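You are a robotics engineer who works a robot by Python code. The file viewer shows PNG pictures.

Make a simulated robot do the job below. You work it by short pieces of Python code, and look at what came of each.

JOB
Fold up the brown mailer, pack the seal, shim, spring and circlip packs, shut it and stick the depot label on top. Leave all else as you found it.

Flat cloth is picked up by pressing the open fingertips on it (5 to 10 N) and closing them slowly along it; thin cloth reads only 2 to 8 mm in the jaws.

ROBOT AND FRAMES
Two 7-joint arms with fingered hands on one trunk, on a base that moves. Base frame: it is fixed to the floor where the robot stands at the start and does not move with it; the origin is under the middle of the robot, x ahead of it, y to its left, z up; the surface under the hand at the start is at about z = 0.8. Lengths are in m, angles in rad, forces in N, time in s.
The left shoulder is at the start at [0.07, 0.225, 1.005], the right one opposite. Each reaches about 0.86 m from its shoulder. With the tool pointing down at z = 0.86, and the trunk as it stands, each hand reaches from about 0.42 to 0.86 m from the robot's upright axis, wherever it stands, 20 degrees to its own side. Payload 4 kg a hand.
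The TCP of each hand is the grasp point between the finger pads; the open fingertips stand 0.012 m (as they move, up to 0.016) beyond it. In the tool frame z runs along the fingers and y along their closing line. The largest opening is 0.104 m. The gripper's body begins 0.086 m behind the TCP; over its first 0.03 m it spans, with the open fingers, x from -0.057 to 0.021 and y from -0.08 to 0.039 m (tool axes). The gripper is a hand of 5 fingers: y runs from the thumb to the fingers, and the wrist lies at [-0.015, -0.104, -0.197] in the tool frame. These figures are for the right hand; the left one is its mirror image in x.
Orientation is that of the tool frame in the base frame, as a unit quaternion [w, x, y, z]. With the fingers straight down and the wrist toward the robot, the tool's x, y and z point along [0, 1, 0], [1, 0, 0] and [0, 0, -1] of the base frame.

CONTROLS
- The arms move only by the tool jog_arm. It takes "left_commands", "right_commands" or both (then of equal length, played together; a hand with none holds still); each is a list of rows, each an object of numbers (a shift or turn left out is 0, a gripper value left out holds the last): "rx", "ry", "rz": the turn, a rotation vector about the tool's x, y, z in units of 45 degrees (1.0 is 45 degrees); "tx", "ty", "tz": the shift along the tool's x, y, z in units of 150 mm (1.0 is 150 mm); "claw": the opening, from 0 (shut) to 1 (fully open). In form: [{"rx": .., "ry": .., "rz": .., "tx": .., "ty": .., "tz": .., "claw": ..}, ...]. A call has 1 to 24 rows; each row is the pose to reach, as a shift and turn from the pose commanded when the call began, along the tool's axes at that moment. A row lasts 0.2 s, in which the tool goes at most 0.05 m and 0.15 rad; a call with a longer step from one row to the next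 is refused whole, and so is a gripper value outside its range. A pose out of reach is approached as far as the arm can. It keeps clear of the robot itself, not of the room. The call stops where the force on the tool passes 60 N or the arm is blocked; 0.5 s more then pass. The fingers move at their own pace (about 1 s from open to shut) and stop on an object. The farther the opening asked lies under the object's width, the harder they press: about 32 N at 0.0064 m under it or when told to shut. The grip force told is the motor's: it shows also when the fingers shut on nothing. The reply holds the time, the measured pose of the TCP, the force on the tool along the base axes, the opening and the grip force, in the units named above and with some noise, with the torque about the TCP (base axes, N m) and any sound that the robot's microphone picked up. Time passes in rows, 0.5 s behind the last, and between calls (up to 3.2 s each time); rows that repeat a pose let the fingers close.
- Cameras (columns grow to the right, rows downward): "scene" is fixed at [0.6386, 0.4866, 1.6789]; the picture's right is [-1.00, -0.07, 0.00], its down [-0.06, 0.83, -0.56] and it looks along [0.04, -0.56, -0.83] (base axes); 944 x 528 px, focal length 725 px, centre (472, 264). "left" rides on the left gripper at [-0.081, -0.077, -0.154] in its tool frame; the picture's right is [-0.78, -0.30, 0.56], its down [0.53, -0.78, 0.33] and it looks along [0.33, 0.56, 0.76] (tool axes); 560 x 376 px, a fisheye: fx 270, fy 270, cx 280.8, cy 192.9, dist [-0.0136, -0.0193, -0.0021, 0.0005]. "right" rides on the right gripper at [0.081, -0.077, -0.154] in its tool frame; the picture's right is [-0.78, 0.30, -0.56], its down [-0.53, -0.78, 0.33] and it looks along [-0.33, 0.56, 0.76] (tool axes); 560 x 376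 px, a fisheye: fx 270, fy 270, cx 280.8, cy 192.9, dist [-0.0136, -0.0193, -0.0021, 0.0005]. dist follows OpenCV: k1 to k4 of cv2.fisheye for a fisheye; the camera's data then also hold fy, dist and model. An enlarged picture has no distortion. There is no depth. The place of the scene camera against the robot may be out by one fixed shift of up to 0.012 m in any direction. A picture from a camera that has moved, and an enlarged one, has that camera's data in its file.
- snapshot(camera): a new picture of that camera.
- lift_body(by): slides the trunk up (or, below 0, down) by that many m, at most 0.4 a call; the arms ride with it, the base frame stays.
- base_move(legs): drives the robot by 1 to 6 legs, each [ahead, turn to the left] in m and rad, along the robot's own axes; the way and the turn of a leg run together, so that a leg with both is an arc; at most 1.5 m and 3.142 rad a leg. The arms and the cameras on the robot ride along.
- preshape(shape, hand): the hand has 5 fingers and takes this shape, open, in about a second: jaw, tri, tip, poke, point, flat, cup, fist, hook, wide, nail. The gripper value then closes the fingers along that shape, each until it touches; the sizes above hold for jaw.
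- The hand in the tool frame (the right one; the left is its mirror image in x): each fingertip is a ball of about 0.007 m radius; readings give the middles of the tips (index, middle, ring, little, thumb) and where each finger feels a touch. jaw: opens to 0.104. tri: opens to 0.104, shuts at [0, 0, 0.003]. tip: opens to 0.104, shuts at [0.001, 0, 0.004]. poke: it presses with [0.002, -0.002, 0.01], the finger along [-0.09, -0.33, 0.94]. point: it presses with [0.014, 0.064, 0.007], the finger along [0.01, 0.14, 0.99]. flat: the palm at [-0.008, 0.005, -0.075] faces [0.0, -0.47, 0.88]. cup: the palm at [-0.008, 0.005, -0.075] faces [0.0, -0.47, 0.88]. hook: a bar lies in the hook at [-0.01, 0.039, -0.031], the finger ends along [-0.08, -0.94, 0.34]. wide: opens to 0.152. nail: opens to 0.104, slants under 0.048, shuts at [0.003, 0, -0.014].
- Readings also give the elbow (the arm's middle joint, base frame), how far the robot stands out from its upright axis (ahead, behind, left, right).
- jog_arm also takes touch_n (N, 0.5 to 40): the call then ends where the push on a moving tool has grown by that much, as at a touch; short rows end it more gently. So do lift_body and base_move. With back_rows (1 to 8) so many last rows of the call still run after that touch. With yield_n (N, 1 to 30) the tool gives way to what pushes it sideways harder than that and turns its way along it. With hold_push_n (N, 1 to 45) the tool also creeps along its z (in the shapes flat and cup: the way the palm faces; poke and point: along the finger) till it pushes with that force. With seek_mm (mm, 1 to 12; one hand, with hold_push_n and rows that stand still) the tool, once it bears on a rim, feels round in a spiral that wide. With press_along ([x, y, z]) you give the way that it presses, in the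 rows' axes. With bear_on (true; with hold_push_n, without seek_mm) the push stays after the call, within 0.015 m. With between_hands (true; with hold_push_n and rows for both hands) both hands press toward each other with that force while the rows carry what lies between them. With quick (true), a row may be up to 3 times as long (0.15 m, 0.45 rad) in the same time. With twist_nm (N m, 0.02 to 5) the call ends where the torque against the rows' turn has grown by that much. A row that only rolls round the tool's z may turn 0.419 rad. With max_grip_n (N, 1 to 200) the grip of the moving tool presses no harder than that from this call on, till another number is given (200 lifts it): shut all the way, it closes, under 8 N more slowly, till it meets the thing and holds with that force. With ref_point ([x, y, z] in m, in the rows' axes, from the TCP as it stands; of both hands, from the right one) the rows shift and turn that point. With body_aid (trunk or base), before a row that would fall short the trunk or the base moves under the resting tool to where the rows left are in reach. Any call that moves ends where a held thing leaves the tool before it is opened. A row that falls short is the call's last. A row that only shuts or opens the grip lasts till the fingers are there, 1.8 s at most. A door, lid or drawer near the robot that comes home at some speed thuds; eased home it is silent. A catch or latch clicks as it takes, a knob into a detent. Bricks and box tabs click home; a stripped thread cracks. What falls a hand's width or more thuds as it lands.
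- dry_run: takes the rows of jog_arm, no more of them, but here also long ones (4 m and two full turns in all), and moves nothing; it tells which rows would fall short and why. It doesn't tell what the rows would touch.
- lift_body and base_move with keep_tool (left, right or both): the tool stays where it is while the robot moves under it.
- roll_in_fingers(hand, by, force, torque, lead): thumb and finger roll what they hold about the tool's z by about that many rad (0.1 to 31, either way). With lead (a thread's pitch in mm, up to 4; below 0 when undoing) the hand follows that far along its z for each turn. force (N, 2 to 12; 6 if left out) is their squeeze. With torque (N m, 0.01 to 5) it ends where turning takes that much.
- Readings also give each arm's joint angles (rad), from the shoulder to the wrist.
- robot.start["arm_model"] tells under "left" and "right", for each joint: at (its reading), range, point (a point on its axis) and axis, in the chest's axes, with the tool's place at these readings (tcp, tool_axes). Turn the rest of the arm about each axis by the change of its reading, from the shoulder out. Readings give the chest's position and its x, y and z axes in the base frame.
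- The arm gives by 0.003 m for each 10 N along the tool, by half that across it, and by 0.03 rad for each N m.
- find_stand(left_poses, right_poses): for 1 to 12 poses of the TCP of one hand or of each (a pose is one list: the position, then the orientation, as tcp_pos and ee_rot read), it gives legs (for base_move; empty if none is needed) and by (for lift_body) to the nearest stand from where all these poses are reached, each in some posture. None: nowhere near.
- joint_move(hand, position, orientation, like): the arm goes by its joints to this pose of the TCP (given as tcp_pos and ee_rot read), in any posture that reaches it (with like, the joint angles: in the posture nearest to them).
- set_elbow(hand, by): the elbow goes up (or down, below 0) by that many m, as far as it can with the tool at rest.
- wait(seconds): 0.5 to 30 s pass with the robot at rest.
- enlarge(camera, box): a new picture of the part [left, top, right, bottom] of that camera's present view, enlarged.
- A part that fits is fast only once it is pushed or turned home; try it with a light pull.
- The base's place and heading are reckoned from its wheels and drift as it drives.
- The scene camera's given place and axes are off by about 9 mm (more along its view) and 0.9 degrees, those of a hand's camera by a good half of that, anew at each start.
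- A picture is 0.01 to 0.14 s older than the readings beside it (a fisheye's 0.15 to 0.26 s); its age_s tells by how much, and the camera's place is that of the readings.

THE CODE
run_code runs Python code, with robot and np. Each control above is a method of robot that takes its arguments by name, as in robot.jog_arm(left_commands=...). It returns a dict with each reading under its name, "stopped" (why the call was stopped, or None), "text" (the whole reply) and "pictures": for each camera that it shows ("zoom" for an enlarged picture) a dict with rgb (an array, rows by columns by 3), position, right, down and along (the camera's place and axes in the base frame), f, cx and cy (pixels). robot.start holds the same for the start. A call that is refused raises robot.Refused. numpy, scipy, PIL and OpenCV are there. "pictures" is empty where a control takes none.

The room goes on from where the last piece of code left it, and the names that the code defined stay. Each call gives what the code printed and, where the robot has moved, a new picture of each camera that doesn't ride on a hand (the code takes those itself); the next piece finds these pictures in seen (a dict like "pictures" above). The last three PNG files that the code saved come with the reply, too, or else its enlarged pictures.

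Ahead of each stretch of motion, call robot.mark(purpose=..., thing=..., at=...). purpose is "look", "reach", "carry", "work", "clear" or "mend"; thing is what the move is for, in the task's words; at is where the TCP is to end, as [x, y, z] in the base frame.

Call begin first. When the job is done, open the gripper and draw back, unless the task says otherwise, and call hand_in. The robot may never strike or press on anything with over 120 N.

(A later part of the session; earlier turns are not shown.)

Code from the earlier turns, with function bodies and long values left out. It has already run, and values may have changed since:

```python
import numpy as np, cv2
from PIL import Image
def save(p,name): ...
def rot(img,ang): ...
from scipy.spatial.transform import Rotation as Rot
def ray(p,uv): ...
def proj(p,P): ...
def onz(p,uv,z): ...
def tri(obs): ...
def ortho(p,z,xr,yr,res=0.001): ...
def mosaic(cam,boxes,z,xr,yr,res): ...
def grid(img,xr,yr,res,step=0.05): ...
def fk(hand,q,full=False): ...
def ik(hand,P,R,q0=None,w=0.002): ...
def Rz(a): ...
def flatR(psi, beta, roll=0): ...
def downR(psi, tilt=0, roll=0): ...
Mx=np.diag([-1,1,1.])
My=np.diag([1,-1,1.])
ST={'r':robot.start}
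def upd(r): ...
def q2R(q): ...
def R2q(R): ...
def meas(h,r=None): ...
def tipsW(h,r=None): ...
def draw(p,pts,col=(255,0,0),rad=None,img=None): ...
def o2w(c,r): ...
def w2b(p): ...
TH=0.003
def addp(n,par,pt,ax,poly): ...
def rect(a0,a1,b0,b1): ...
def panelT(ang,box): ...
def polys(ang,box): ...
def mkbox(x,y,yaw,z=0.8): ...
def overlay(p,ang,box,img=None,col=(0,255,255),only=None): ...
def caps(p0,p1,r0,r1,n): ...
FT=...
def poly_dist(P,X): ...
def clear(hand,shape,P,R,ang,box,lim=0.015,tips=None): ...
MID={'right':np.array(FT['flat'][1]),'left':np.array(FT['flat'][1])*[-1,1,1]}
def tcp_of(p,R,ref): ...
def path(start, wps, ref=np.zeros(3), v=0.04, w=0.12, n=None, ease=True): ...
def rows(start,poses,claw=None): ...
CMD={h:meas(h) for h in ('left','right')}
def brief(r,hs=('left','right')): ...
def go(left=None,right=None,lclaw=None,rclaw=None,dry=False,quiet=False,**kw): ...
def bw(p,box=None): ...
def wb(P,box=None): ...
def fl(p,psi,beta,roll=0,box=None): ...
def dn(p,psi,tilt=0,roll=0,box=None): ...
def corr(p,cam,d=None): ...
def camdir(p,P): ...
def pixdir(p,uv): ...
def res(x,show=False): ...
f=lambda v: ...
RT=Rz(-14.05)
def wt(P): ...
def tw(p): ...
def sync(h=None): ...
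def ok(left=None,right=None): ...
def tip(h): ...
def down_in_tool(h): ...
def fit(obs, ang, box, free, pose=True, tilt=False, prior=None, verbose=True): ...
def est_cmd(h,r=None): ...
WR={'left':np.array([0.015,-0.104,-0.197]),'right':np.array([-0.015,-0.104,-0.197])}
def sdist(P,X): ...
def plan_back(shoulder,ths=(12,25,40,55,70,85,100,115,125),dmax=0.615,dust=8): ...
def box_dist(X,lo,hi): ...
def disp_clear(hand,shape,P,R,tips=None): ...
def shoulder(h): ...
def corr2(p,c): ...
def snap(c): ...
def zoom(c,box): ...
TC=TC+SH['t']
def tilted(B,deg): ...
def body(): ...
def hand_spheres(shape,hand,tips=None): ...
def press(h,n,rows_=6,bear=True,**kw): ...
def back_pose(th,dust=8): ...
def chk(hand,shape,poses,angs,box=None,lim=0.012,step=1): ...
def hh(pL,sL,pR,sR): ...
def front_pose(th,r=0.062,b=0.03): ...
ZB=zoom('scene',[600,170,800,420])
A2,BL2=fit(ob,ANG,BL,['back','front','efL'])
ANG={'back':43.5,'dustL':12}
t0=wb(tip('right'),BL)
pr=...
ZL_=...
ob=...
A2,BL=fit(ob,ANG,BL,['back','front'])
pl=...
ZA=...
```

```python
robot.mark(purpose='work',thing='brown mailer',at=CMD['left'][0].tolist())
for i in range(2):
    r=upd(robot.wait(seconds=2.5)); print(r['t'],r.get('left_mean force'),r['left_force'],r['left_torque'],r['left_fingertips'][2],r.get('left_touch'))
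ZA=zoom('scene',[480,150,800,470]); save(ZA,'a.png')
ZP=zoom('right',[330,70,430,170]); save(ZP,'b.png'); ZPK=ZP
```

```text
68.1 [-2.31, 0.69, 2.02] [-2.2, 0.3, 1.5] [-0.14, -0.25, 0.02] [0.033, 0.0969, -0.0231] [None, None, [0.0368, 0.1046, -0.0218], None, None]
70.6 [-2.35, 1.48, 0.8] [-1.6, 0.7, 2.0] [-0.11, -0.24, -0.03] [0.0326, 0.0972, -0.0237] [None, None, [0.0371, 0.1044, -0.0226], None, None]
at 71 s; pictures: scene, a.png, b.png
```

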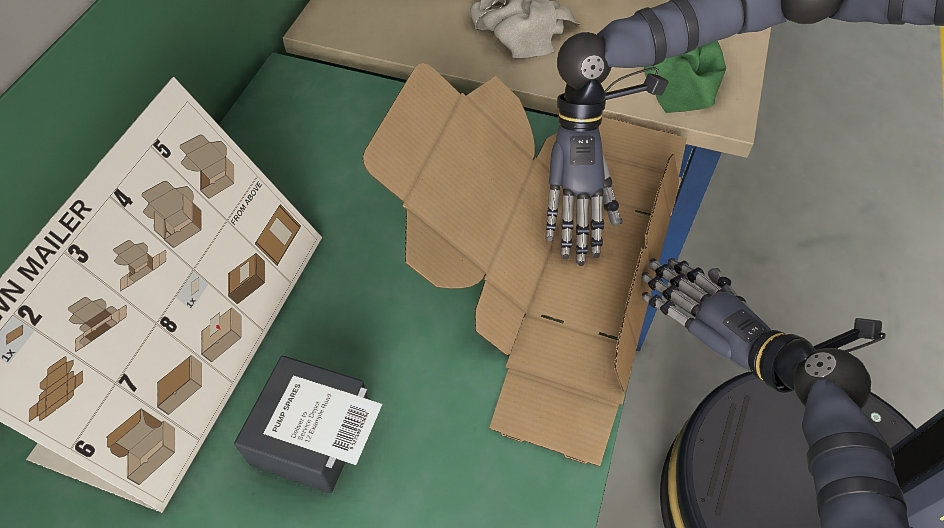

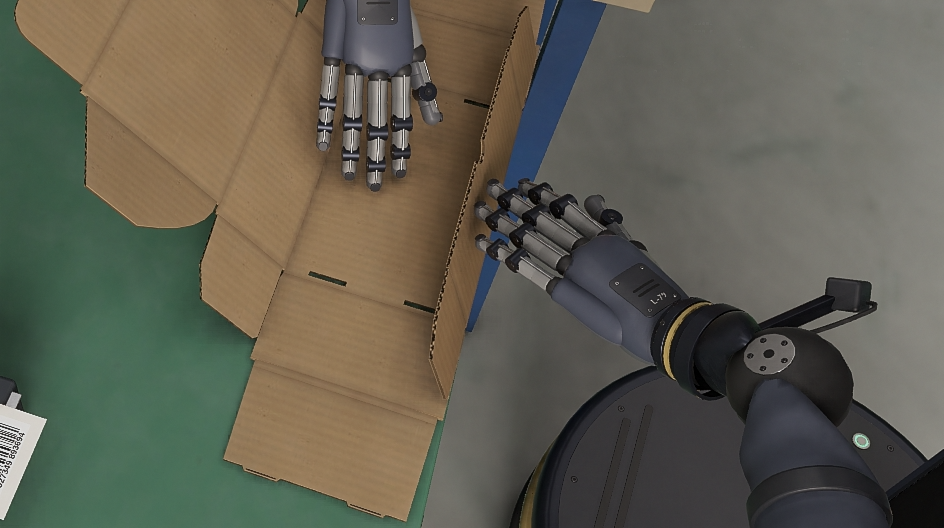

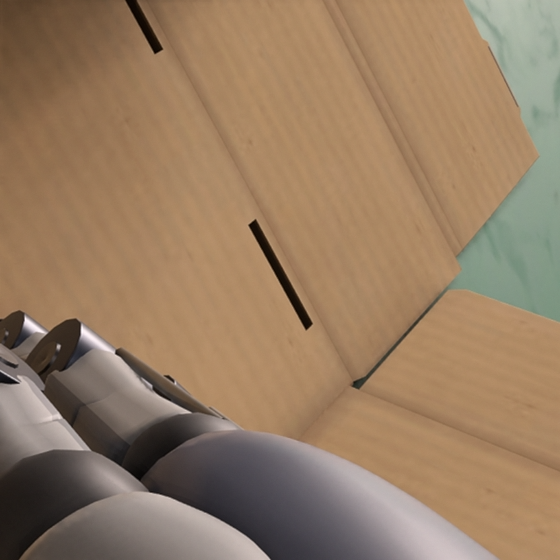

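```python
ob=[(ZA,'base',(.057,.1123),(310,274)),(ZA,'base',(.025,.1123),(346,283)),(ZA,'base',(-.025,.1123),(405,302)),(ZA,'base',(-.025,-.1123),(465,101)),(ZA,'inL',(.071,.2905),(225,459)),(ZA,'inL',(-.071,.2905),(406,520)),(ZA,'lid',(.3126,.108),(81,91)),(ZA,'efL',(-.1435,.1885,0),(443,397)),(ZA,'efL',(-.156,.163),(429,358)),(ZA,'efR',(-.1435,-.1885),(526,6)),(ZA,'front',(-.1605,.01),(474,162))]
A2,BL=fit(ob,{**ANG,'front':112},BL,['back','front']); ANG['back']=A2['back']
print(wb(tipsW('right'),BL)); print(wb(tipsW('left'),BL))
Pm,Rm=meas('right')
for th in (130,140,150,160,170): print(th,clear('right','flat',Pm,Rm,{'front':th},BL,0.02))
```

```text
fit [  0.4947  -0.1167 -15.9246  42.7655 108.9933] ['back', 'front'] res mm [ 4.6  6.3  5.4  4.6  5.6  6.3  3.  21.8 21.7  5.3  5.8] table [0.0707 0.2782 0.    ]
[[ 0.0153 -0.0158  0.0131]
 [ 0.0321  0.001   0.0083]
 [ 0.0557  0.0028  0.0138]
 [ 0.0831 -0.007   0.0304]
 [ 0.0015 -0.0582  0.0424]]
[[-0.0888  0.0073  0.0634]
 [-0.066   0.0163  0.0636]
 [-0.0612  0.0402  0.0628]
 [-0.0676  0.0729  0.0668]
 [-0.1428  0.0102  0.0712]]
130 {'base': 'middle -2', 'back': 'ring 16', 'z': 'middle 1'}
140 {'base': 'middle -2', 'front': 'thumb 11', 'back': 'ring 16', 'z': 'middle 1'}
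150 {'base': 'middle -2', 'front': 'thumb -1', 'back': 'ring 16', 'z': 'middle 1'}
160 {'base': 'middle -2', 'front': 'thumb 4', 'back': 'ring 16', 'z': 'middle 1'}
170 {'base': 'middle -2', 'front': 'index 4', 'back': 'ring 16', 'z': 'middle 1'}
at 71 s; pictures: none, as the robot has not moved
```

```python
ob[7]=(ZA,'efL',(-.085,.1885),(443,397)); ob[8]=(ZA,'efL',(-.1435,.1885),(431,357))
A2,BL=fit(ob,{**ANG,'front':112},BL,['back','front']); ANG['back']=A2['back']
print(wb(tipsW('right'),BL)); print(wb(tipsW('left'),BL))
for th in (140,145,150,160): print(th,clear('right','flat',Pm,Rm,{'front':th},BL,0.02))
def front_pose(th,r=0.062,b=0.022):
    t=np.radians(th); be=np.interp(th,[0,45,90,113,130,165],[-6,-3,2,9,14,26]); ps=np.interp(th,[0,90,165],[-38,-38,-44])
    return fl((-0.078-r*np.cos(t)-0.011*np.sin(t),b,0.0015+r*np.sin(t)-0.011*np.cos(t)),ps,be,box=BL)
pl=path(CMD['left'],[front_pose(t) for t in (128,140,151)],MID['left'],v=0.014,w=0.1); print(len(pl))
robot.mark(purpose='work',thing='brown mailer',at=pl[-1][0].tolist())
if ok(left=pl):
    r=go(left=pl+[pl[-1]])
    G={**ANG,'front':147}
    ZA=zoom('scene',[500,130,780,430]); ZR_=zoom('right',[150,0,480,260]); Image.fromarray(overlay(ZA,G,BL)).save('a.png'); Image.fromarray(overlay(ZR_,G,BL)).save('b.png')
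```

```text
fit [  0.4938  -0.1233 -15.8483  41.3464 110.7881] ['back', 'front'] res mm [1.2 0.8 0.3 0.8 0.5 0.8 0.4 1.2 2.2 0.6 1.8] table [0.0714 0.2716 0.    ]
[[ 0.0144 -0.0093  0.0131]
 [ 0.0312  0.0075  0.0083]
 [ 0.0548  0.0093  0.0138]
 [ 0.0822 -0.0006  0.0304]
 [ 0.0005 -0.0516  0.0424]]
[[-0.0897  0.014   0.0634]
 [-0.0669  0.0229  0.0636]
 [-0.0621  0.0469  0.0628]
 [-0.0684  0.0796  0.0668]
 [-0.1436  0.0169  0.0712]]
140 {'base': 'middle -2', 'front': 'thumb 10', 'back': 'ring 17', 'z': 'middle 1'}
145 {'base': 'middle -2', 'front': 'thumb 3', 'back': 'ring 17', 'z': 'middle 1'}
150 {'base': 'middle -2', 'front': 'thumb -2', 'back': 'ring 17', 'z': 'middle 1'}
160 {'base': 'middle -2', 'front': 'thumb 3', 'back': 'ring 17', 'z': 'middle 1'}
5
DRY: left hand would fall short: row 4, 5 (row 4: joint 3, 5 at its end (1 is at the shoulder); short by 0.003 m and 0.035 rad; another posture of the arm reaches the last pose; with body_aid the robot looks for a place from which the rows are in reach)
at 71 s; pictures: scene
```

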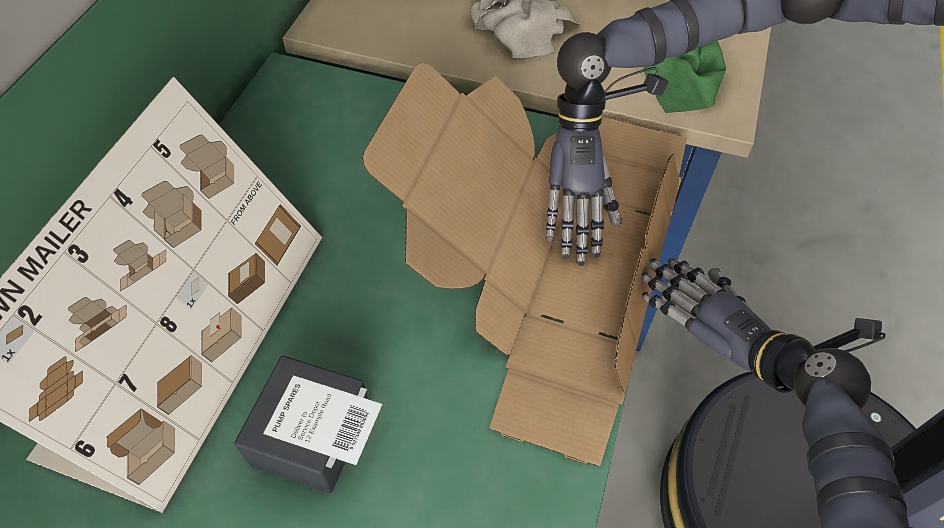

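```python
def front_pose(th,ps,be,r=0.062,b=0.022,ro=0):
    t=np.radians(th)
    return fl((-0.078-r*np.cos(t)-0.011*np.sin(t),b,0.0015+r*np.sin(t)-0.011*np.cos(t)),ps,be,ro,box=BL)
for ps,be in ((-38,9),(-38,16),(-32,16),(-45,9),(-52,9),(-30,9)):
    pl=path(CMD['left'],[front_pose(t,-38+(ps+38)*k,9+(be-9)*k) for t,k in ((128,.4),(140,.75),(151,1))],MID['left'],v=0.014,w=0.1)
    print(ps,be,ok(left=pl),clear('left','flat',*pl[-1],{**ANG,'front':149},BL,0.012))
```

```text
-38 9 True {'front': 'ring -2'}
-38 16 True {'front': 'ring -1'}
DRY: left hand would fall short: row 4, 5 (row 4: joint 5 at its end (1 is at the shoulder); short by 0.003 m and 0.017 rad; another posture of the arm reaches the last pose; with body_aid the robot looks for a place from which the rows are in reach)
-32 16 False {'front': 'ring -0'}
-45 9 True {'front': 'ring -4'}
-52 9 True {'front': 'ring -5'}
-30 9 True {'front': 'ring -0'}
at 71 s; pictures: scene
```

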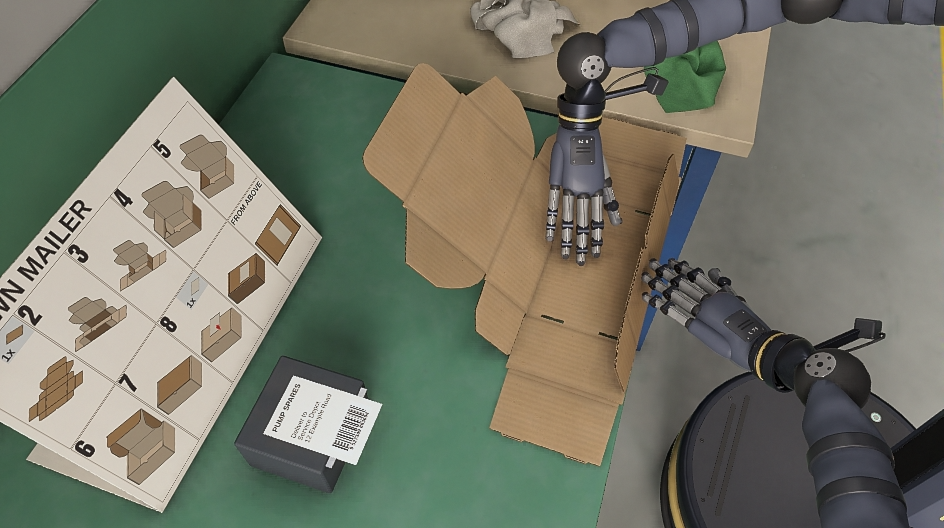

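```python
pl=path(CMD['left'],[front_pose(t,-38,9) for t in (128,140,151)],MID['left'],v=0.014,w=0.1)
robot.mark(purpose='work',thing='brown mailer',at=pl[-1][0].tolist())
r=go(left=pl+[pl[-1]],touch_n=9)
G={**ANG,'front':147}
ZA=zoom('scene',[500,130,780,430]); ZR_=zoom('right',[150,0,480,260]); Image.fromarray(overlay(ZA,G,BL)).save('a.png'); Image.fromarray(overlay(ZR_,G,BL)).save('b.png'); ZA147=ZA
print(wb(tipsW('left'),BL))
```

```text
t 73.0 stopped: stopped in row 5 (left hand): the force on the tool changed by as much as was asked; the commanded pose now lies on the row's line, as far along as the tool got
  left tcp [ 0.3996 -0.0241  0.7943] F [-5.2, 2.0, 1.2] T [-0.22, -0.44, -0.07] w 0.0961 gf 0.0 err [0. 0. 0.] rot [0. 0. 0.] q [ 0.55  1.06 -1.47  2.25  2.81  0.72 -1.84]
  > left_touch: [-, -, [0.0337, 0.0976, -0.0178], -, -]
  > right_still pressing with: 19
  > right_touch: [-, [-0.0112, 0.1071, -0.0158], -, -, -]
  > left joints allow a turn about the tool's z of: [4.887, -2.094]
  > stopped in row 5 (left hand): the force on the tool changed by as much as was asked; the commanded pose now lies on the row's line, as far along as the tool got
[[-0.0599  0.0106  0.0506]
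 [-0.037   0.0194  0.0512]
 [-0.0312  0.0436  0.0489]
 [-0.0383  0.0761  0.0539]
 [-0.1139  0.0139  0.0575]]
at 73 s; pictures: scene, a.png, b.png
```

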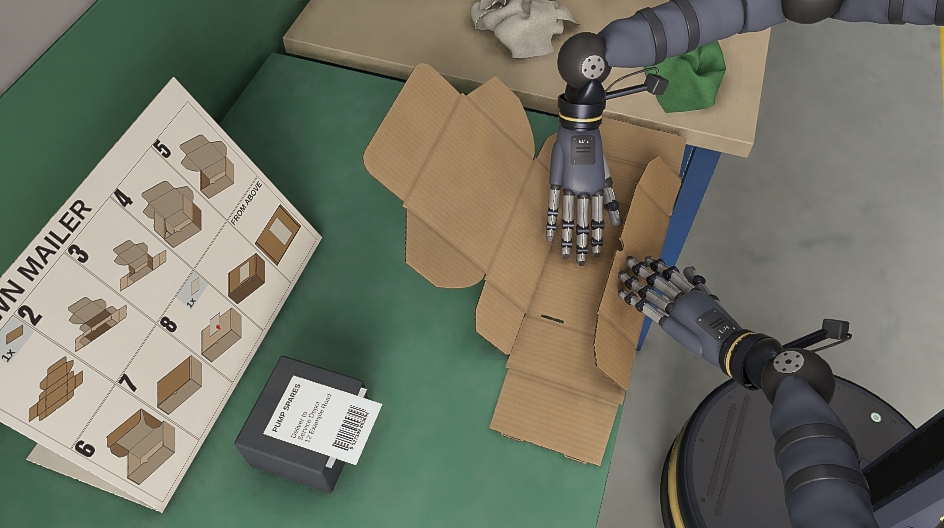

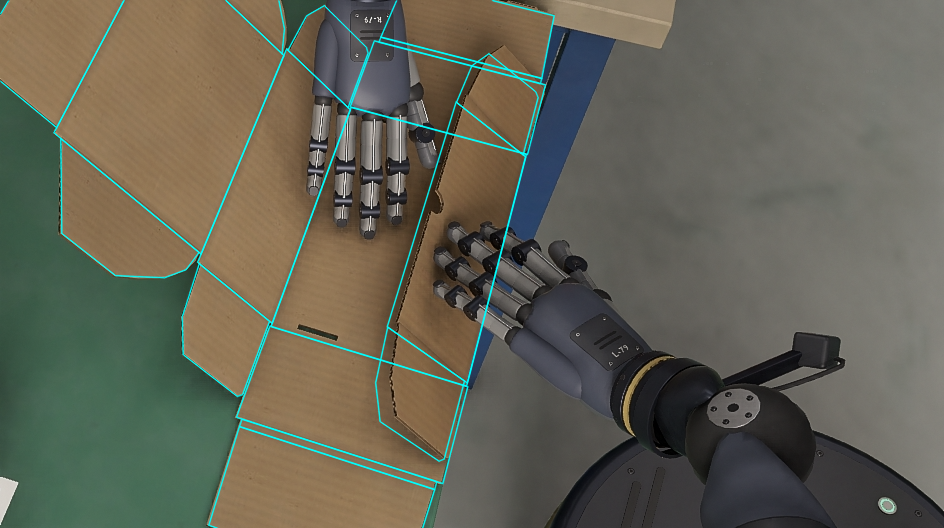

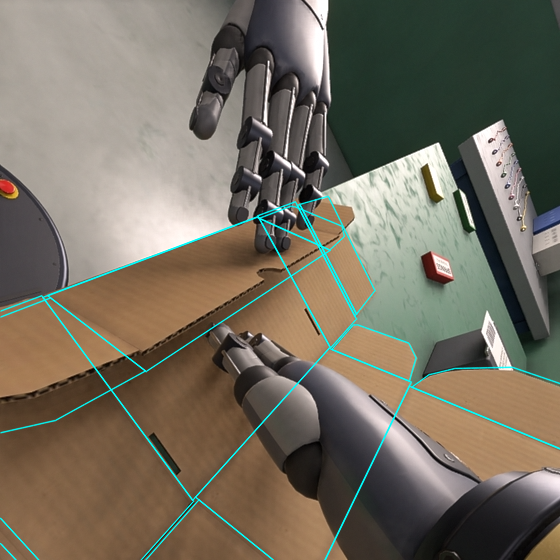

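```python
CMD['left']=(est_cmd('left')[0],front_pose(140,-38,9)[1])
pl=path(CMD['left'],[front_pose(120,-38,8),front_pose(95,-38,3),front_pose(70,-40,0),front_pose(50,-42,-2,r=0.08)],MID['left'],v=0.018,w=0.1)
robot.mark(purpose='clear',thing='brown mailer',at=pl[-1][0].tolist())
if ok(left=pl):
    r=go(left=pl)
    G={**ANG,'front':70}
    ZA=zoom('scene',[500,130,780,430]); ZR_=zoom('right',[150,0,480,260]); Image.fromarray(overlay(ZA,G,BL)).save('a.png'); Image.fromarray(overlay(ZR_,G,BL)).save('b.png')
```

```text
t 75.2 stopped: None
  left tcp [ 0.3171 -0.0004  0.7861] F [-1.1, -0.3, 0.4] T [0.02, -0.02, 0.0] w 0.0961 gf 0.1 err [ 1.7  1.5 -0.4] rot [ 0.2  0.5 -0.1] q [ 0.2   1.12 -1.46  2.28  2.09  0.69 -1.46]
  > right_still pressing with: 19
  > right_touch: [-, [-0.0093, 0.1076, -0.0155], -, -, -]
  > left joints allow a turn about the tool's z of: [1.396, -2.618]
at 75 s; pictures: scene, a.png, b.png
```

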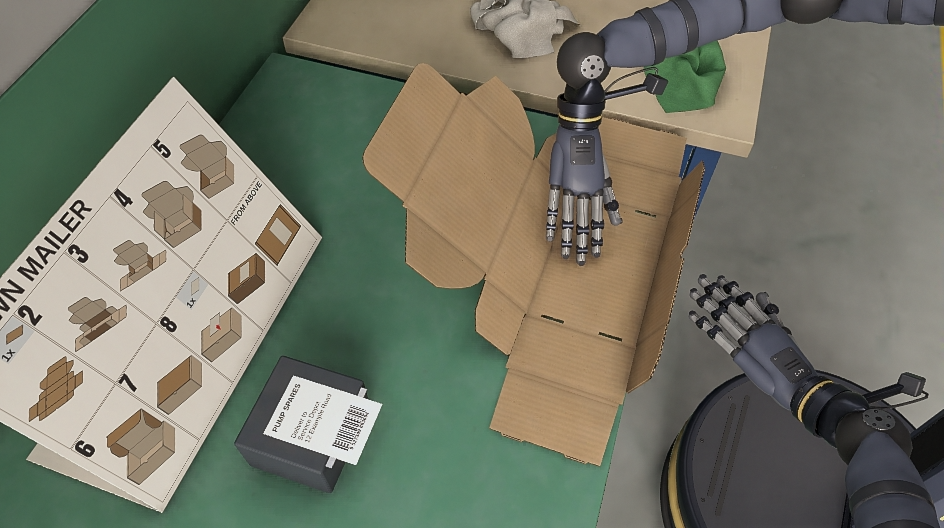

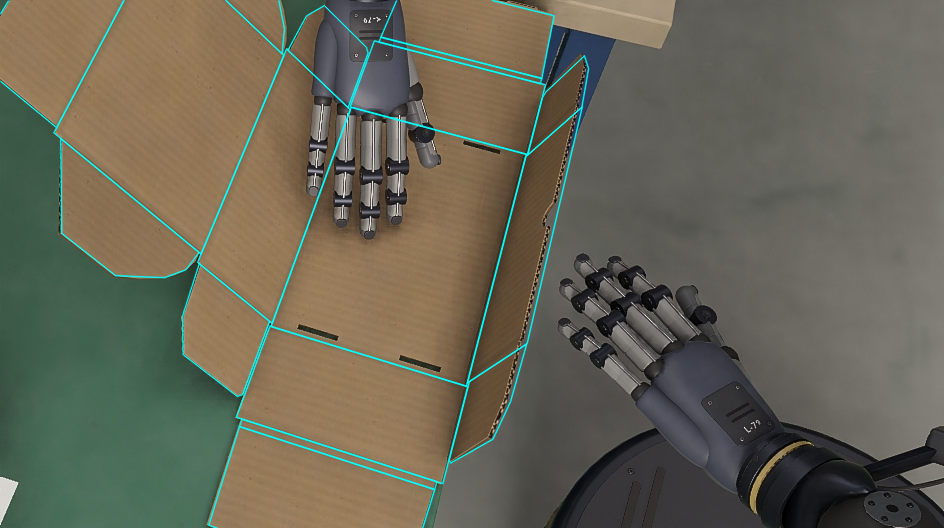

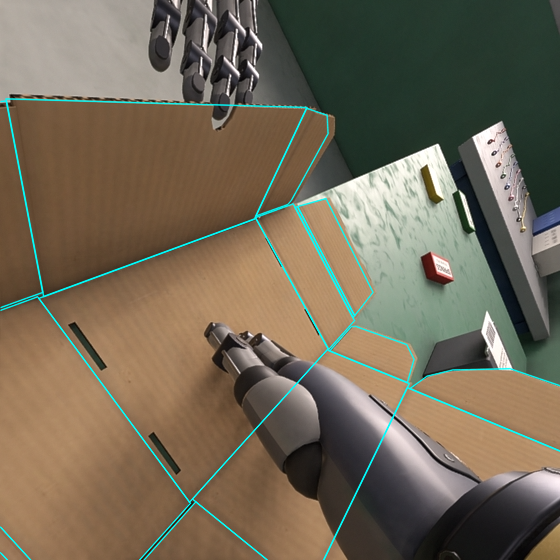

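```python
save(ZA147,'a.png')
ob=[(ZA147,'efL',(-.1435,.1885,0),(396,417)),(ZA147,'efL',(-.085,.1885,0),(445,457)),(ZA147,'front',(-.1605,.116,0),(399,326)),(ZA147,'front',(-.1605,-.116,0),(465,100)),(ZA147,'efR',(-.1435,-.1885,0),(503,45)),(ZA147,'efR',(-.156,-.163,0),(487,58))]
A2,_=fit(ob,{**ANG,'front':137},BL,['front','efL','efR'],pose=False)
Zc=zoom('scene',[600,340,690,400]); Zd=zoom('right',[150,80,260,190]); save(Zc,'b.png'); Image.fromarray(overlay(Zd,{**ANG,'front':71},BL)).save('c.png')
```

```text
fit [140.1611  -4.6577  -6.9377] ['front', 'efL', 'efR'] res mm [1.2 2.  2.6 2.8 0.9 0.9] table [0.0714 0.2716 0.    ]
at 75 s; pictures: a.png, b.png, c.png
```

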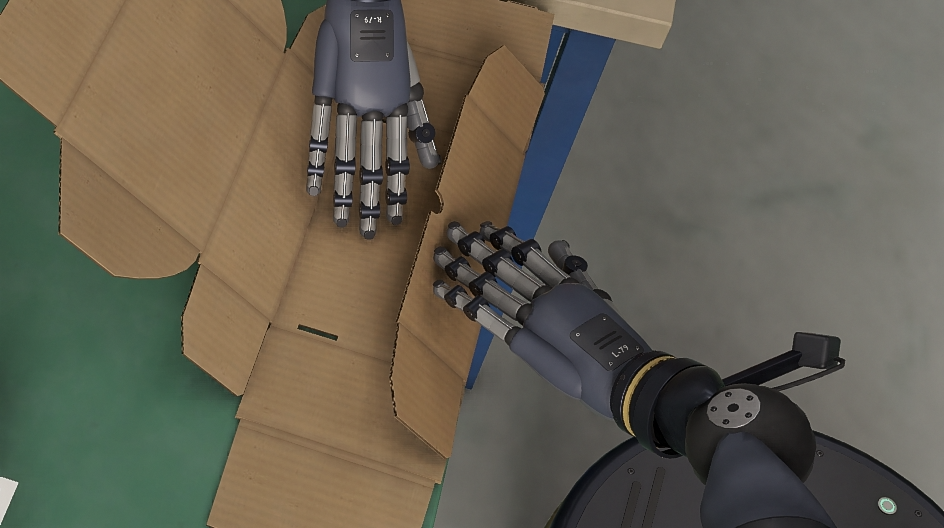

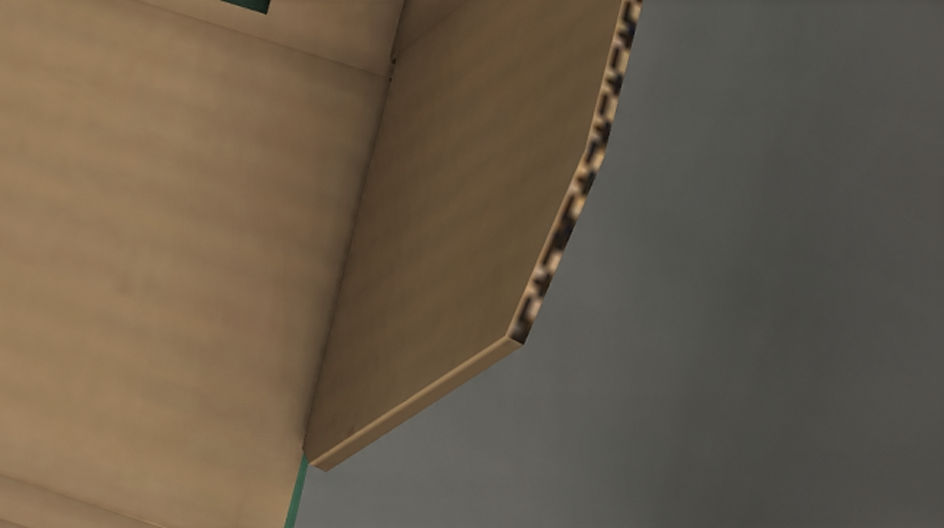

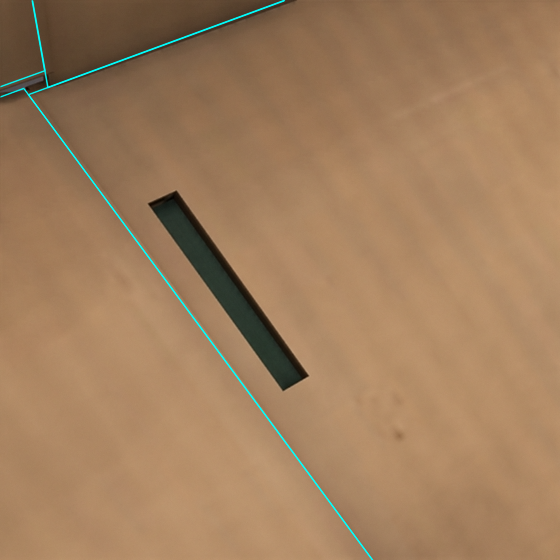

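```python
ANG['front']=71; ANG['back']=42
import itertools
def pd_fast(P,X):
    n=np.cross(P[1]-P[0],P[2]-P[1]); n/=np.linalg.norm(n); u=(P[1]-P[0]); u=u/np.linalg.norm(u); v=np.cross(n,u)
    B=np.stack([u,v,n],1); Q=(P-P[0])@B; Y=(X-P[0])@B; x,y,z=Y[...,0],Y[...,1],Y[...,2]
    ins=np.ones(x.shape,bool); e=np.full(x.shape,9.)
    for i in range(len(Q)):
        A,D=Q[i],Q[(i+1)%len(Q)]-Q[i]; dx=x-A[0]; dy=y-A[1]; ins&=(D[0]*dy-D[1]*dx>=0)
        t=np.clip((dx*D[0]+dy*D[1])/(D[0]**2+D[1]**2),0,1); e=np.minimum(e,(dx-t*D[0])**2+(dy-t*D[1])**2)
    return np.sqrt(np.where(ins,0,e)+z*z)
GR=np.array(list(itertools.product(range(-130,-9,10),range(-10,81,10),range(-60,61,15))),float)
GRM=np.array([flatR(*g) for g in GR])
def side_R(hand,R): return R if hand=='left' else My@R@Mx
def plan_ear(hand,which,es,box,ang,h=0.035,l=0.055,dth=16,start=None,other=None,fingers=(0,1,2),show=True):
    k='L' if hand=='left' else 'R'; s=1 if hand=='left' else -1; ear=('ef' if which=='front' else 'eb')+k; sa=-1 if which=='front' else 1
    S,N=hand_spheres('flat',hand); Rs=np.array([box['R']@side_R(hand,R) for R in GRM]); XS=np.einsum('gij,sj->gsi',Rs,S[:,:3]); sh=shoulder(hand)
    FTh=np.array(FT['flat'])*([-1,1,1] if hand=='left' else 1); fn=['index','middle','ring','little']
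    cost=[];PO=[];AA=[];CL=[]
    for e in es:
        a=dict(ang); a[ear]=e; a[which]=ang[which]+(dth*np.cos(np.radians(e)) if e>0 else 0); AA.append(a)
        R,t=panelT(a,box)[ear]; p=R@np.array([sa*(0.078+h),s*(0.1155+l),-0.0072])+t; Q=polys(a,box); cs=[];ps=[];cl=[]
        for f in fingers:
            P=p-Rs@FTh[f]; X=XS+P[:,None]; own=(N==fn[f]); d=np.full(X.shape[:2],9.)
            for n in (ear,which,'base','side'+k,'in'+k,'lid','dust'+k,('eb' if which=='front' else 'ef')+k,'back' if which=='front' else 'front'):
                dd=pd_fast(Q[n],X)-S[:,3]-TH/2
                if n==ear: dd[:,own]+=0.009; dd[:,np.isin(N,fn)&~own]+=0.004
                d=np.minimum(d,dd)
            Xt=(X-TC)@RT; d=np.minimum(d,np.where(Xt[...,0]>-0.03,Xt[...,2]-S[:,3],9))
            if other is not None: d=np.minimum(d,(np.linalg.norm(X[:,::3,None]-other[None,None,::3,:3],axis=3)-other[::3,3]).min(2).repeat(3,1)[:,:len(S)]-S[:,3]-0.005)
            dm=d.min(1); wd=np.linalg.norm(P+Rs@WR[hand]-sh,axis=1)
            cs.append(np.maximum(0,0.009-dm)**2*4e5+np.maximum(0,wd-0.615)**2*1e5+np.maximum(0,0.30-wd)**2*1e5+(np.maximum(0,-95-GR[:,0])/10)**2*0.5+(GR[:,2]/60)**2*0.5); ps.append(P); cl.append(dm)
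        cost.append(np.concatenate(cs)); PO.append(np.concatenate(ps)); CL.append(np.concatenate(cl))
    nf=len(fingers); q=Rot.from_matrix(Rs).as_quat(); A=np.degrees(2*np.arccos(np.clip(np.abs(q@q.T),0,1))); Tm=np.tile((A/15)**2,(nf,nf))
    fi=np.repeat(np.arange(nf),len(GR)); Tm=Tm+np.abs(fi[:,None]-fi[None])**2*6
    D=cost[0].copy(); bk=[]
    if start is not None: D+=np.tile((np.degrees((Rot.from_matrix(Rs)*Rot.from_matrix(start).inv()).magnitude())/40)**2,nf)
    for c in cost[1:]:
        M_=D[:,None]+Tm; bk.append(M_.argmin(0)); D=M_.min(0)+c
    j=[D.argmin()]
    for b in bk[::-1]: j.append(b[j[-1]])
    j=j[::-1]; out=[]
    for i,jj in enumerate(j):
        g=jj%len(GR); out.append((PO[i][jj],Rs[g]))
        if show: print(es[i],GR[g],fn[fingers[jj//len(GR)]],'clr %.0f'%(CL[i][jj]*1000),'mid',wb(PO[i][jj]+Rs[g]@MID[hand],box).round(3),'wd %.2f'%np.linalg.norm(PO[i][jj]+Rs[g]@WR[hand]-sh))
    return out,AA
B4=dict(BL); B4['C']=BL['C']+RT@[-0.035,0,0]
es=[0,20,45,70,95,120,145,160,172]
pf,AF=plan_ear('left','front',es,B4,ANG,h=0.035,dth=14)
print(); pb,AB=plan_ear('left','back',es,B4,{**ANG,'efL':85},h=0.04,dth=18)
```

```text
0 [-40.  20. -45.] middle clr 9 mid [-0.097  0.17   0.032] wd 0.31
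20 [-50.  20. -45.] middle clr 9 mid [-0.071  0.17   0.038] wd 0.35
45 [-50.  20. -45.] middle clr 8 mid [-0.051  0.161  0.042] wd 0.36
70 [-50.  30. -45.] index clr 9 mid [-0.025  0.152  0.029] wd 0.36
95 [-60.  40. -45.] index clr 9 mid [-0.024  0.129  0.035] wd 0.37
120 [-70.  50. -45.] index clr 9 mid [-0.032  0.106  0.038] wd 0.37
145 [-70.  50. -45.] index clr 9 mid [-0.048  0.086  0.034] wd 0.36
160 [-70.  50. -45.] index clr 9 mid [-0.06   0.077  0.028] wd 0.35
172 [-70.  50. -45.] index clr 8 mid [-0.069  0.072  0.022] wd 0.34

0 [-80.   0.   0.] index clr 3 mid [0.137 0.164 0.023] wd 0.62
20 [-80.   0.   0.] index clr 9 mid [0.113 0.164 0.043] wd 0.59
45 [-70.   0.   0.] index clr 9 mid [0.099 0.158 0.054] wd 0.53
70 [-60.   0.   0.] index clr 9 mid [0.093 0.144 0.065] wd 0.48
95 [-50.   0.  15.] index clr 9 mid [0.096 0.125 0.077] wd 0.42
120 [-50. -10.  30.] index clr 9 mid [0.103 0.101 0.081] wd 0.44
145 [-50. -10.  30.] index clr 9 mid [0.116 0.081 0.068] wd 0.45
160 [-50.   0.  30.] index clr 7 mid [0.124 0.071 0.055] wd 0.43
172 [-50.   0.  30.] index clr 7 mid [0.129 0.066 0.045] wd 0.44
at 75 s; pictures: none, as the robot has not moved
```

```python
def refs(poses,h): return [(P+R@MID[h],R) for P,R in poses]
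def off(w,d,box=None): box=box or BL; return (w[0]+box['R']@np.array(d),w[1])
wf=refs(pf,'left'); wbk=refs(pb,'left')
pl=path(CMD['left'],[off(wf[0],(-0.045,0.0,0.015))],MID['left'],v=0.03)
pfold=path(pl[-1],wf,MID['left'],v=0.02)
print(len(pl),len(pfold),ok(left=pl+pfold))
for P,R in [pl[-1],pf[4],pf[-1],pb[0],pb[4],pb[-1]]:
    r_=ST['r']; A=np.array(r_['chest axes']).T; Pc=A.T@(P-r_['chest position']); Rc=A.T@R
    for q0 in (np.array(r_['left_joint angles']),np.array([0.6,0.9,-0.7,1.8,1.5,-1.0,-0.5])):
        q,e,mg=ik('left',Pc,Rc,q0); print(q.round(2),'%.3f %.2f'%(e,mg),end=' | ')
    print()
```

```text
10 17 True
[-0.01  1.72 -1.26  2.35  1.14  0.31  0.48] 0.000 0.17 | [-0.01  1.72 -1.26  2.35  1.14  0.31  0.48] 0.000 0.17 | 
[ 0.38  1.26 -0.76  2.05  1.67 -1.01  0.18] 0.000 0.46 | [ 0.38  1.26 -0.76  2.05  1.67 -1.01  0.18] 0.000 0.46 | 
[ 0.84  1.13 -1.23  2.14  1.54 -1.16  0.42] 0.000 0.38 | [ 0.84  1.13 -1.23  2.14  1.54 -1.16  0.42] 0.000 0.38 | 
[ 0.63  0.57 -0.31  0.67  1.81 -1.47 -1.83] 0.000 0.53 | [ 0.63  0.57 -0.31  0.67  1.81 -1.47 -1.83] 0.000 0.53 | 
[ 0.38  1.2  -1.    1.85  0.1   0.01  0.63] 0.000 0.66 | [-0.03  0.97 -0.4   1.85  1.51 -0.31 -0.99] 0.000 0.66 | 
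[ 0.83  1.02 -1.59  1.74  2.15  0.34 -1.55] 0.000 0.71 | [ 0.25  0.88 -0.78  1.74  0.35 -0.16 -0.08] 0.000 0.77 |
at 75 s; pictures: scene
```

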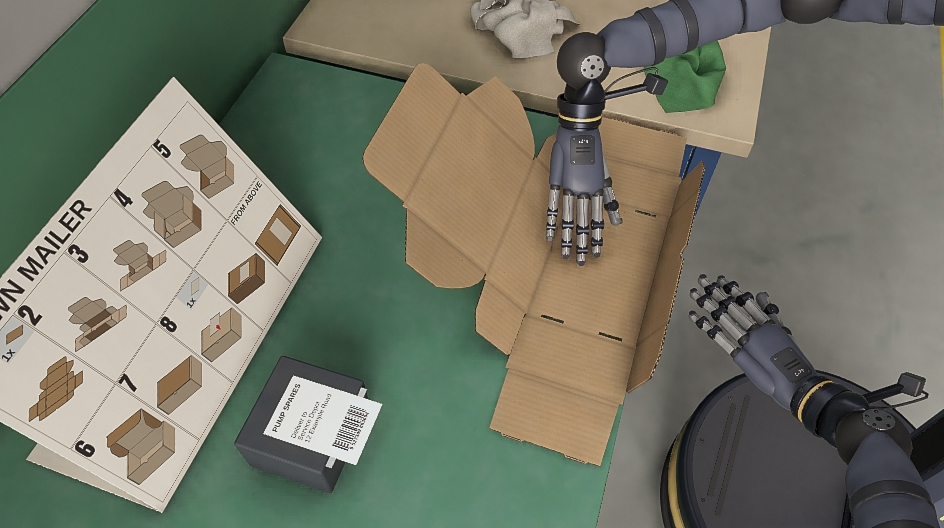

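```python
CMD['right']=(est_cmd('right')[0],CMD['right'][1]); print(wb(tip('right'),BL))
pl=path(CMD['left'],[(tip('left')+BL['R']@[-0.03,0.03,0],Rot.from_rotvec(0.25*(Rot.from_matrix(wf[0][1])*Rot.from_matrix(CMD['left'][1]).inv()).as_rotvec()).as_matrix()@CMD['left'][1]),off(wf[0],(-0.055,0.0,0.015))],MID['left'],v=0.03)
pr=[CMD['right']]*3+path(CMD['right'],[(tip('right')+RT@[-0.06,0.004,0],CMD['right'][1])],MID['right'],n=9)
chk('left','flat',pl,ANG,BL,0.02); chk('left','flat',pl[3:],ANG,B4,0.02)
if ok(left=pl,right=pr):
    robot.mark(purpose='reach',thing='brown mailer',at=pl[-1][0].tolist())
    r=go(left=pl,right=pr)
    ZA=zoom('scene',[480,130,790,480]); save(ZA,'a.png')
```

```text
[ 0.0304  0.0046 -0.0051]
t 78.0 stopped: None
  left tcp [0.2683 0.1375 0.8375] F [0.9, 0.5, -0.5] T [0.02, -0.01, 0.03] w 0.0961 gf 0.1 err [ 4.3  1.4 -0.6] rot [0.3 0.7 0.1] q [ 0.06  1.73 -1.34  2.35  1.13  0.3   0.48]
  right tcp [ 0.4715 -0.216   0.8044] F [6.8, -1.8, 18.4] T [2.08, -0.01, -0.71] w 0.0959 gf 0.1 err [ 1.9 -1.3  3.5] rot [ 4.1 -1.4 -1.3] q [ 1.17  0.38 -1.49  1.3   1.66 -1.19 -1.22]
  > right_touch: [-, [-0.0103, 0.1068, -0.0153], -, -, -]
  > left joints allow a turn about the tool's z of: [4.189, 0.0]
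  > right joints allow a turn about the tool's z of: [2.793, -1.92]
at 78 s; pictures: scene, a.png
```

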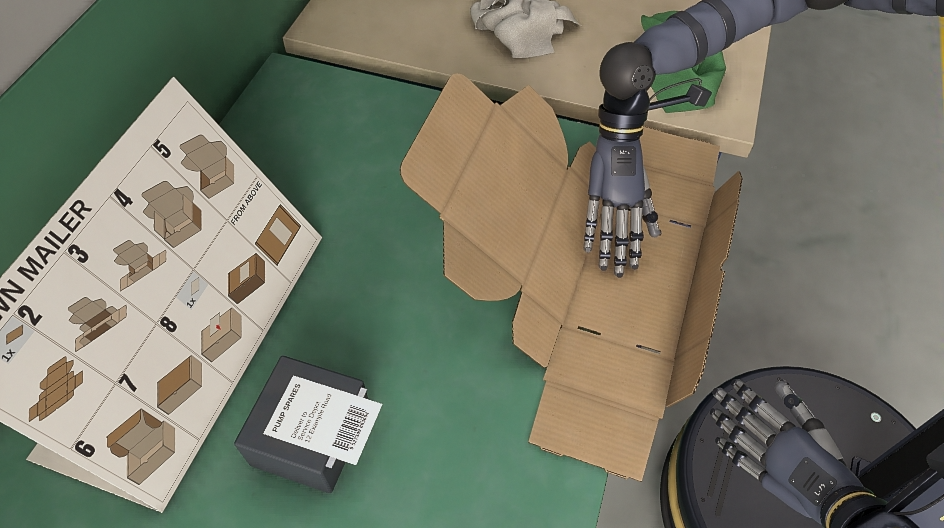

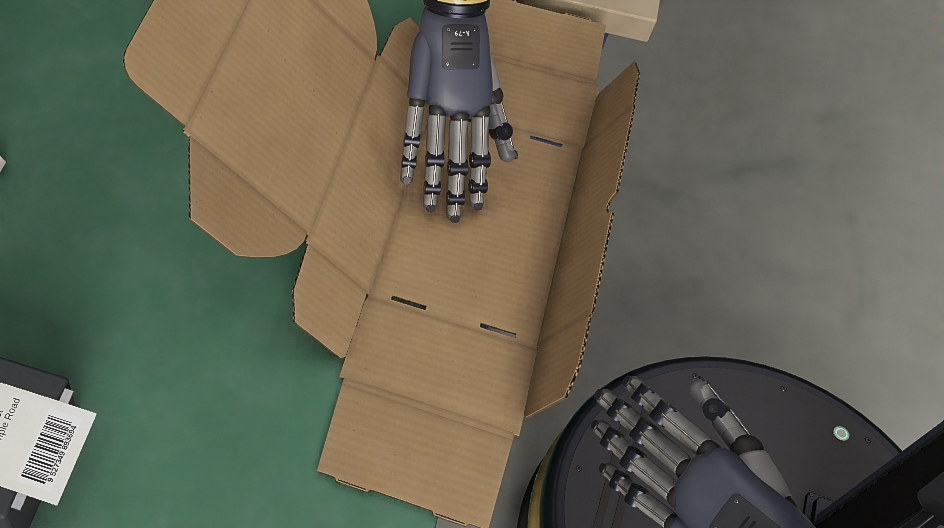

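```python
ob=[(ZA,'base',(.057,.1123),(392,298)),(ZA,'base',(.025,.1123),(426,307)),(ZA,'base',(-.025,.1123),(481,326)),(ZA,'base',(-.057,.1123),(516,335)),(ZA,'base',(-.025,-.1123),(531,138)),(ZA,'base',(-.057,-.1123),(562,145)),(ZA,'inL',(.071,.2905),(318,469)),(ZA,'inR',(-.071,-.2905),(605,24)),(ZA,'lid',(.3126,.108),(185,130)),(ZA,'dustL',(.279,.182),(191,216)),(ZA,'efL',(-.1435,.1885),(565,394)),(ZA,'efR',(-.1435,-.1885),(635,64)),(ZA,'ebL',(.1435,.1885),(295,319))]
A2,BL=fit(ob,ANG,B4,['back','front']); ANG.update(A2)
print(wb(tipsW('right'),BL),wb(tipsW('left'),BL))
def spheresW(h,shape='flat',pose=None):
    P,R=pose or meas(h); S,_=hand_spheres(shape,h); return np.c_[S[:,:3]@R.T+P,S[:,3]]
pf,AF=plan_ear('left','front',es,BL,ANG,h=0.035,dth=14,start=CMD['left'][1],other=spheresW('right'))
wf=refs(pf,'left'); sync('left')
pfold=path(CMD['left'],[off(wf[0],(-0.012,0,0.003))]+wf[1:7],MID['left'],v=0.018,w=0.1); print(len(pfold),ok(left=pfold+pf[7:]))
```

```text
fit [  0.4438  -0.1082 -16.214   40.661   69.7395] ['back', 'front'] res mm [1.4 0.1 1.7 0.1 1.4 0.6 0.5 1.6 1.  1.5 2.1 2.5 1.7] table [0.0192 0.2742 0.    ]
[[ 0.0089 -0.009   0.0113]
 [ 0.0261  0.0072  0.0062]
 [ 0.0493  0.0096  0.0121]
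 [ 0.0766 -0.0004  0.0288]
 [-0.0052 -0.0513  0.0404]] [[-0.1439  0.1621  0.0633]
 [-0.1282  0.1704  0.0464]
 [-0.1329  0.1922  0.034 ]
 [-0.1449  0.2216  0.0282]
 [-0.1839  0.1676  0.1001]]
0 [-40.  20. -45.] middle clr 9 mid [-0.098  0.171  0.032] wd 0.31
20 [-50.  20. -45.] middle clr 9 mid [-0.072  0.17   0.038] wd 0.35
45 [-70.  20. -45.] middle clr 9 mid [-0.052  0.161  0.042] wd 0.41
70 [-80.  20. -45.] middle clr 9 mid [-0.04   0.143  0.049] wd 0.44
95 [-90.  20. -45.] middle clr 8 mid [-0.039  0.119  0.055] wd 0.46
120 [-100.   20.  -60.] middle clr 9 mid [-0.048  0.096  0.057] wd 0.49
145 [-100.   20.  -60.] middle clr 9 mid [-0.063  0.076  0.052] wd 0.47
160 [-100.   20.  -60.] middle clr 8 mid [-0.075  0.067  0.046] wd 0.47
172 [-100.   30.  -60.] middle clr 7 mid [-0.084  0.062  0.04 ] wd 0.43
18 True
at 78 s; pictures: scene
```

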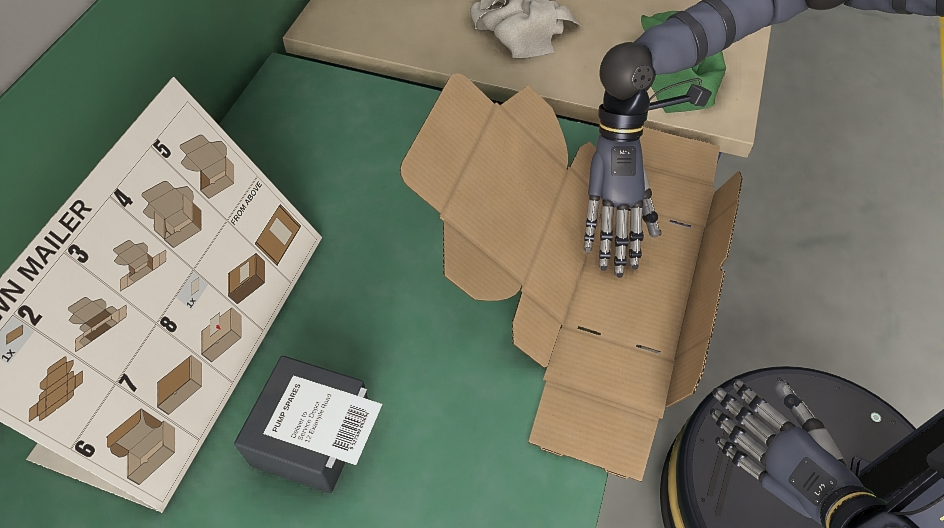

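```python
robot.mark(purpose='work',thing='brown mailer',at=pfold[-1][0].tolist())
r=go(left=pfold)
G=AF[6]
ZA=zoom('scene',[580,260,780,440]); ZR_=zoom('right',[220,0,400,160]); Image.fromarray(overlay(ZA,G,BL,only=['front','efL'])).save('a.png'); Image.fromarray(overlay(ZR_,G,BL,only=['front','efL'])).save('b.png'); print(G)
```

```text
t 82.1 stopped: None
  left tcp [0.3852 0.0868 0.8577] F [0.8, 0.1, -0.5] T [-0.03, -0.01, 0.08] w 0.0961 gf 0.0 err [-1.1  0.2  0.5] rot [-0.1 -0.4 -0.3] q [ 0.45  0.92 -0.7   1.62 -1.13  1.59  2.67]
  > left_touch: [-, [0.0081, 0.1112, -0.0175], -, -, -]
  > right_touch: [-, [-0.0095, 0.1071, -0.0165], -, -, -]
  > left joints allow a turn about the tool's z of: [1.222, -0.349]
{'back': np.float64(40.661028731982405), 'dustL': 12, 'front': np.float64(58.27135664334966), 'efL': 145}
at 82 s; pictures: scene, a.png, b.png
```

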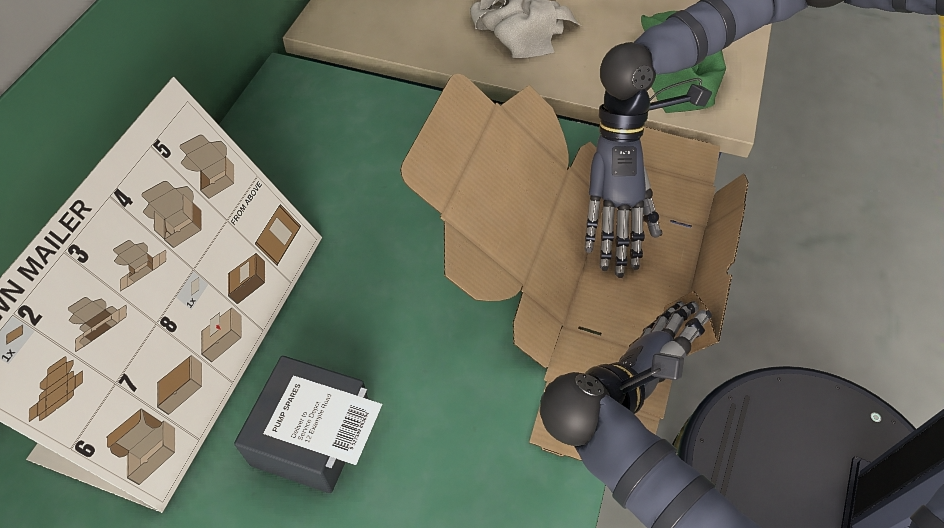

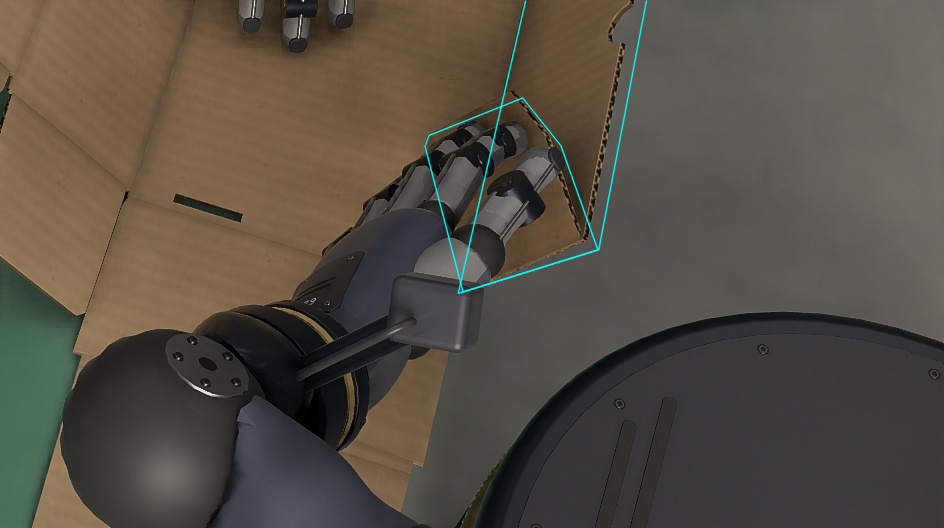

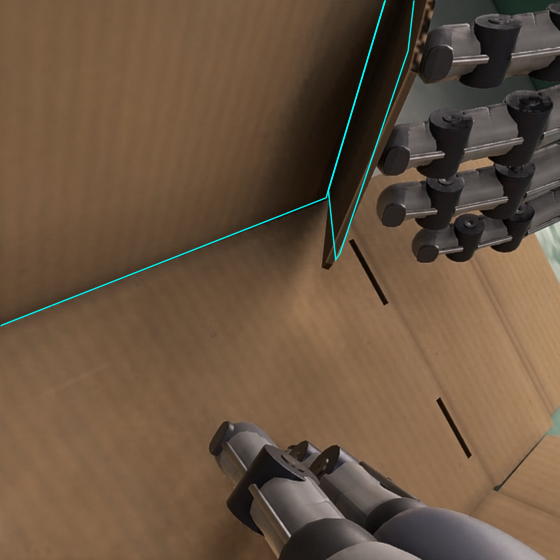

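```python
pl=path(CMD['left'],wf[7:],MID['left'],v=0.008,w=0.06)
robot.mark(purpose='work',thing='brown mailer',at=pl[-1][0].tolist())
if ok(left=pl): r=go(left=pl,touch_n=5)
G=AF[8]
ZA=zoom('scene',[620,250,780,380]); ZR_=zoom('right',[220,0,400,160]); Image.fromarray(overlay(ZA,G,BL,only=['front','efL'])).save('a.png'); Image.fromarray(overlay(ZR_,G,BL,only=['front','efL'])).save('b.png'); print(G)
```

```text
t 84.1 stopped: None
  left tcp [0.36   0.0758 0.8641] F [0.3, -0.7, 0.3] T [-0.04, -0.01, 0.04] w 0.0 gf 0.0 err [-1.7 -1.8  4.1] rot [-0.1 -0.1  0.3] q [ 0.47  0.95 -0.75  1.8  -1.26  1.52  2.88]
  > left_touch: [-, [0.01, 0.1076, -0.0159], -, -, -]
  > right_touch: [-, [-0.0111, 0.1069, -0.0158], -, -, -]
  > left joints allow a turn about the tool's z of: [5.76, 0.0]
{'back': np.float64(40.661028731982405), 'dustL': 12, 'front': np.float64(55.875732301013564), 'efL': 172}
at 84 s; pictures: scene, a.png, b.png
```

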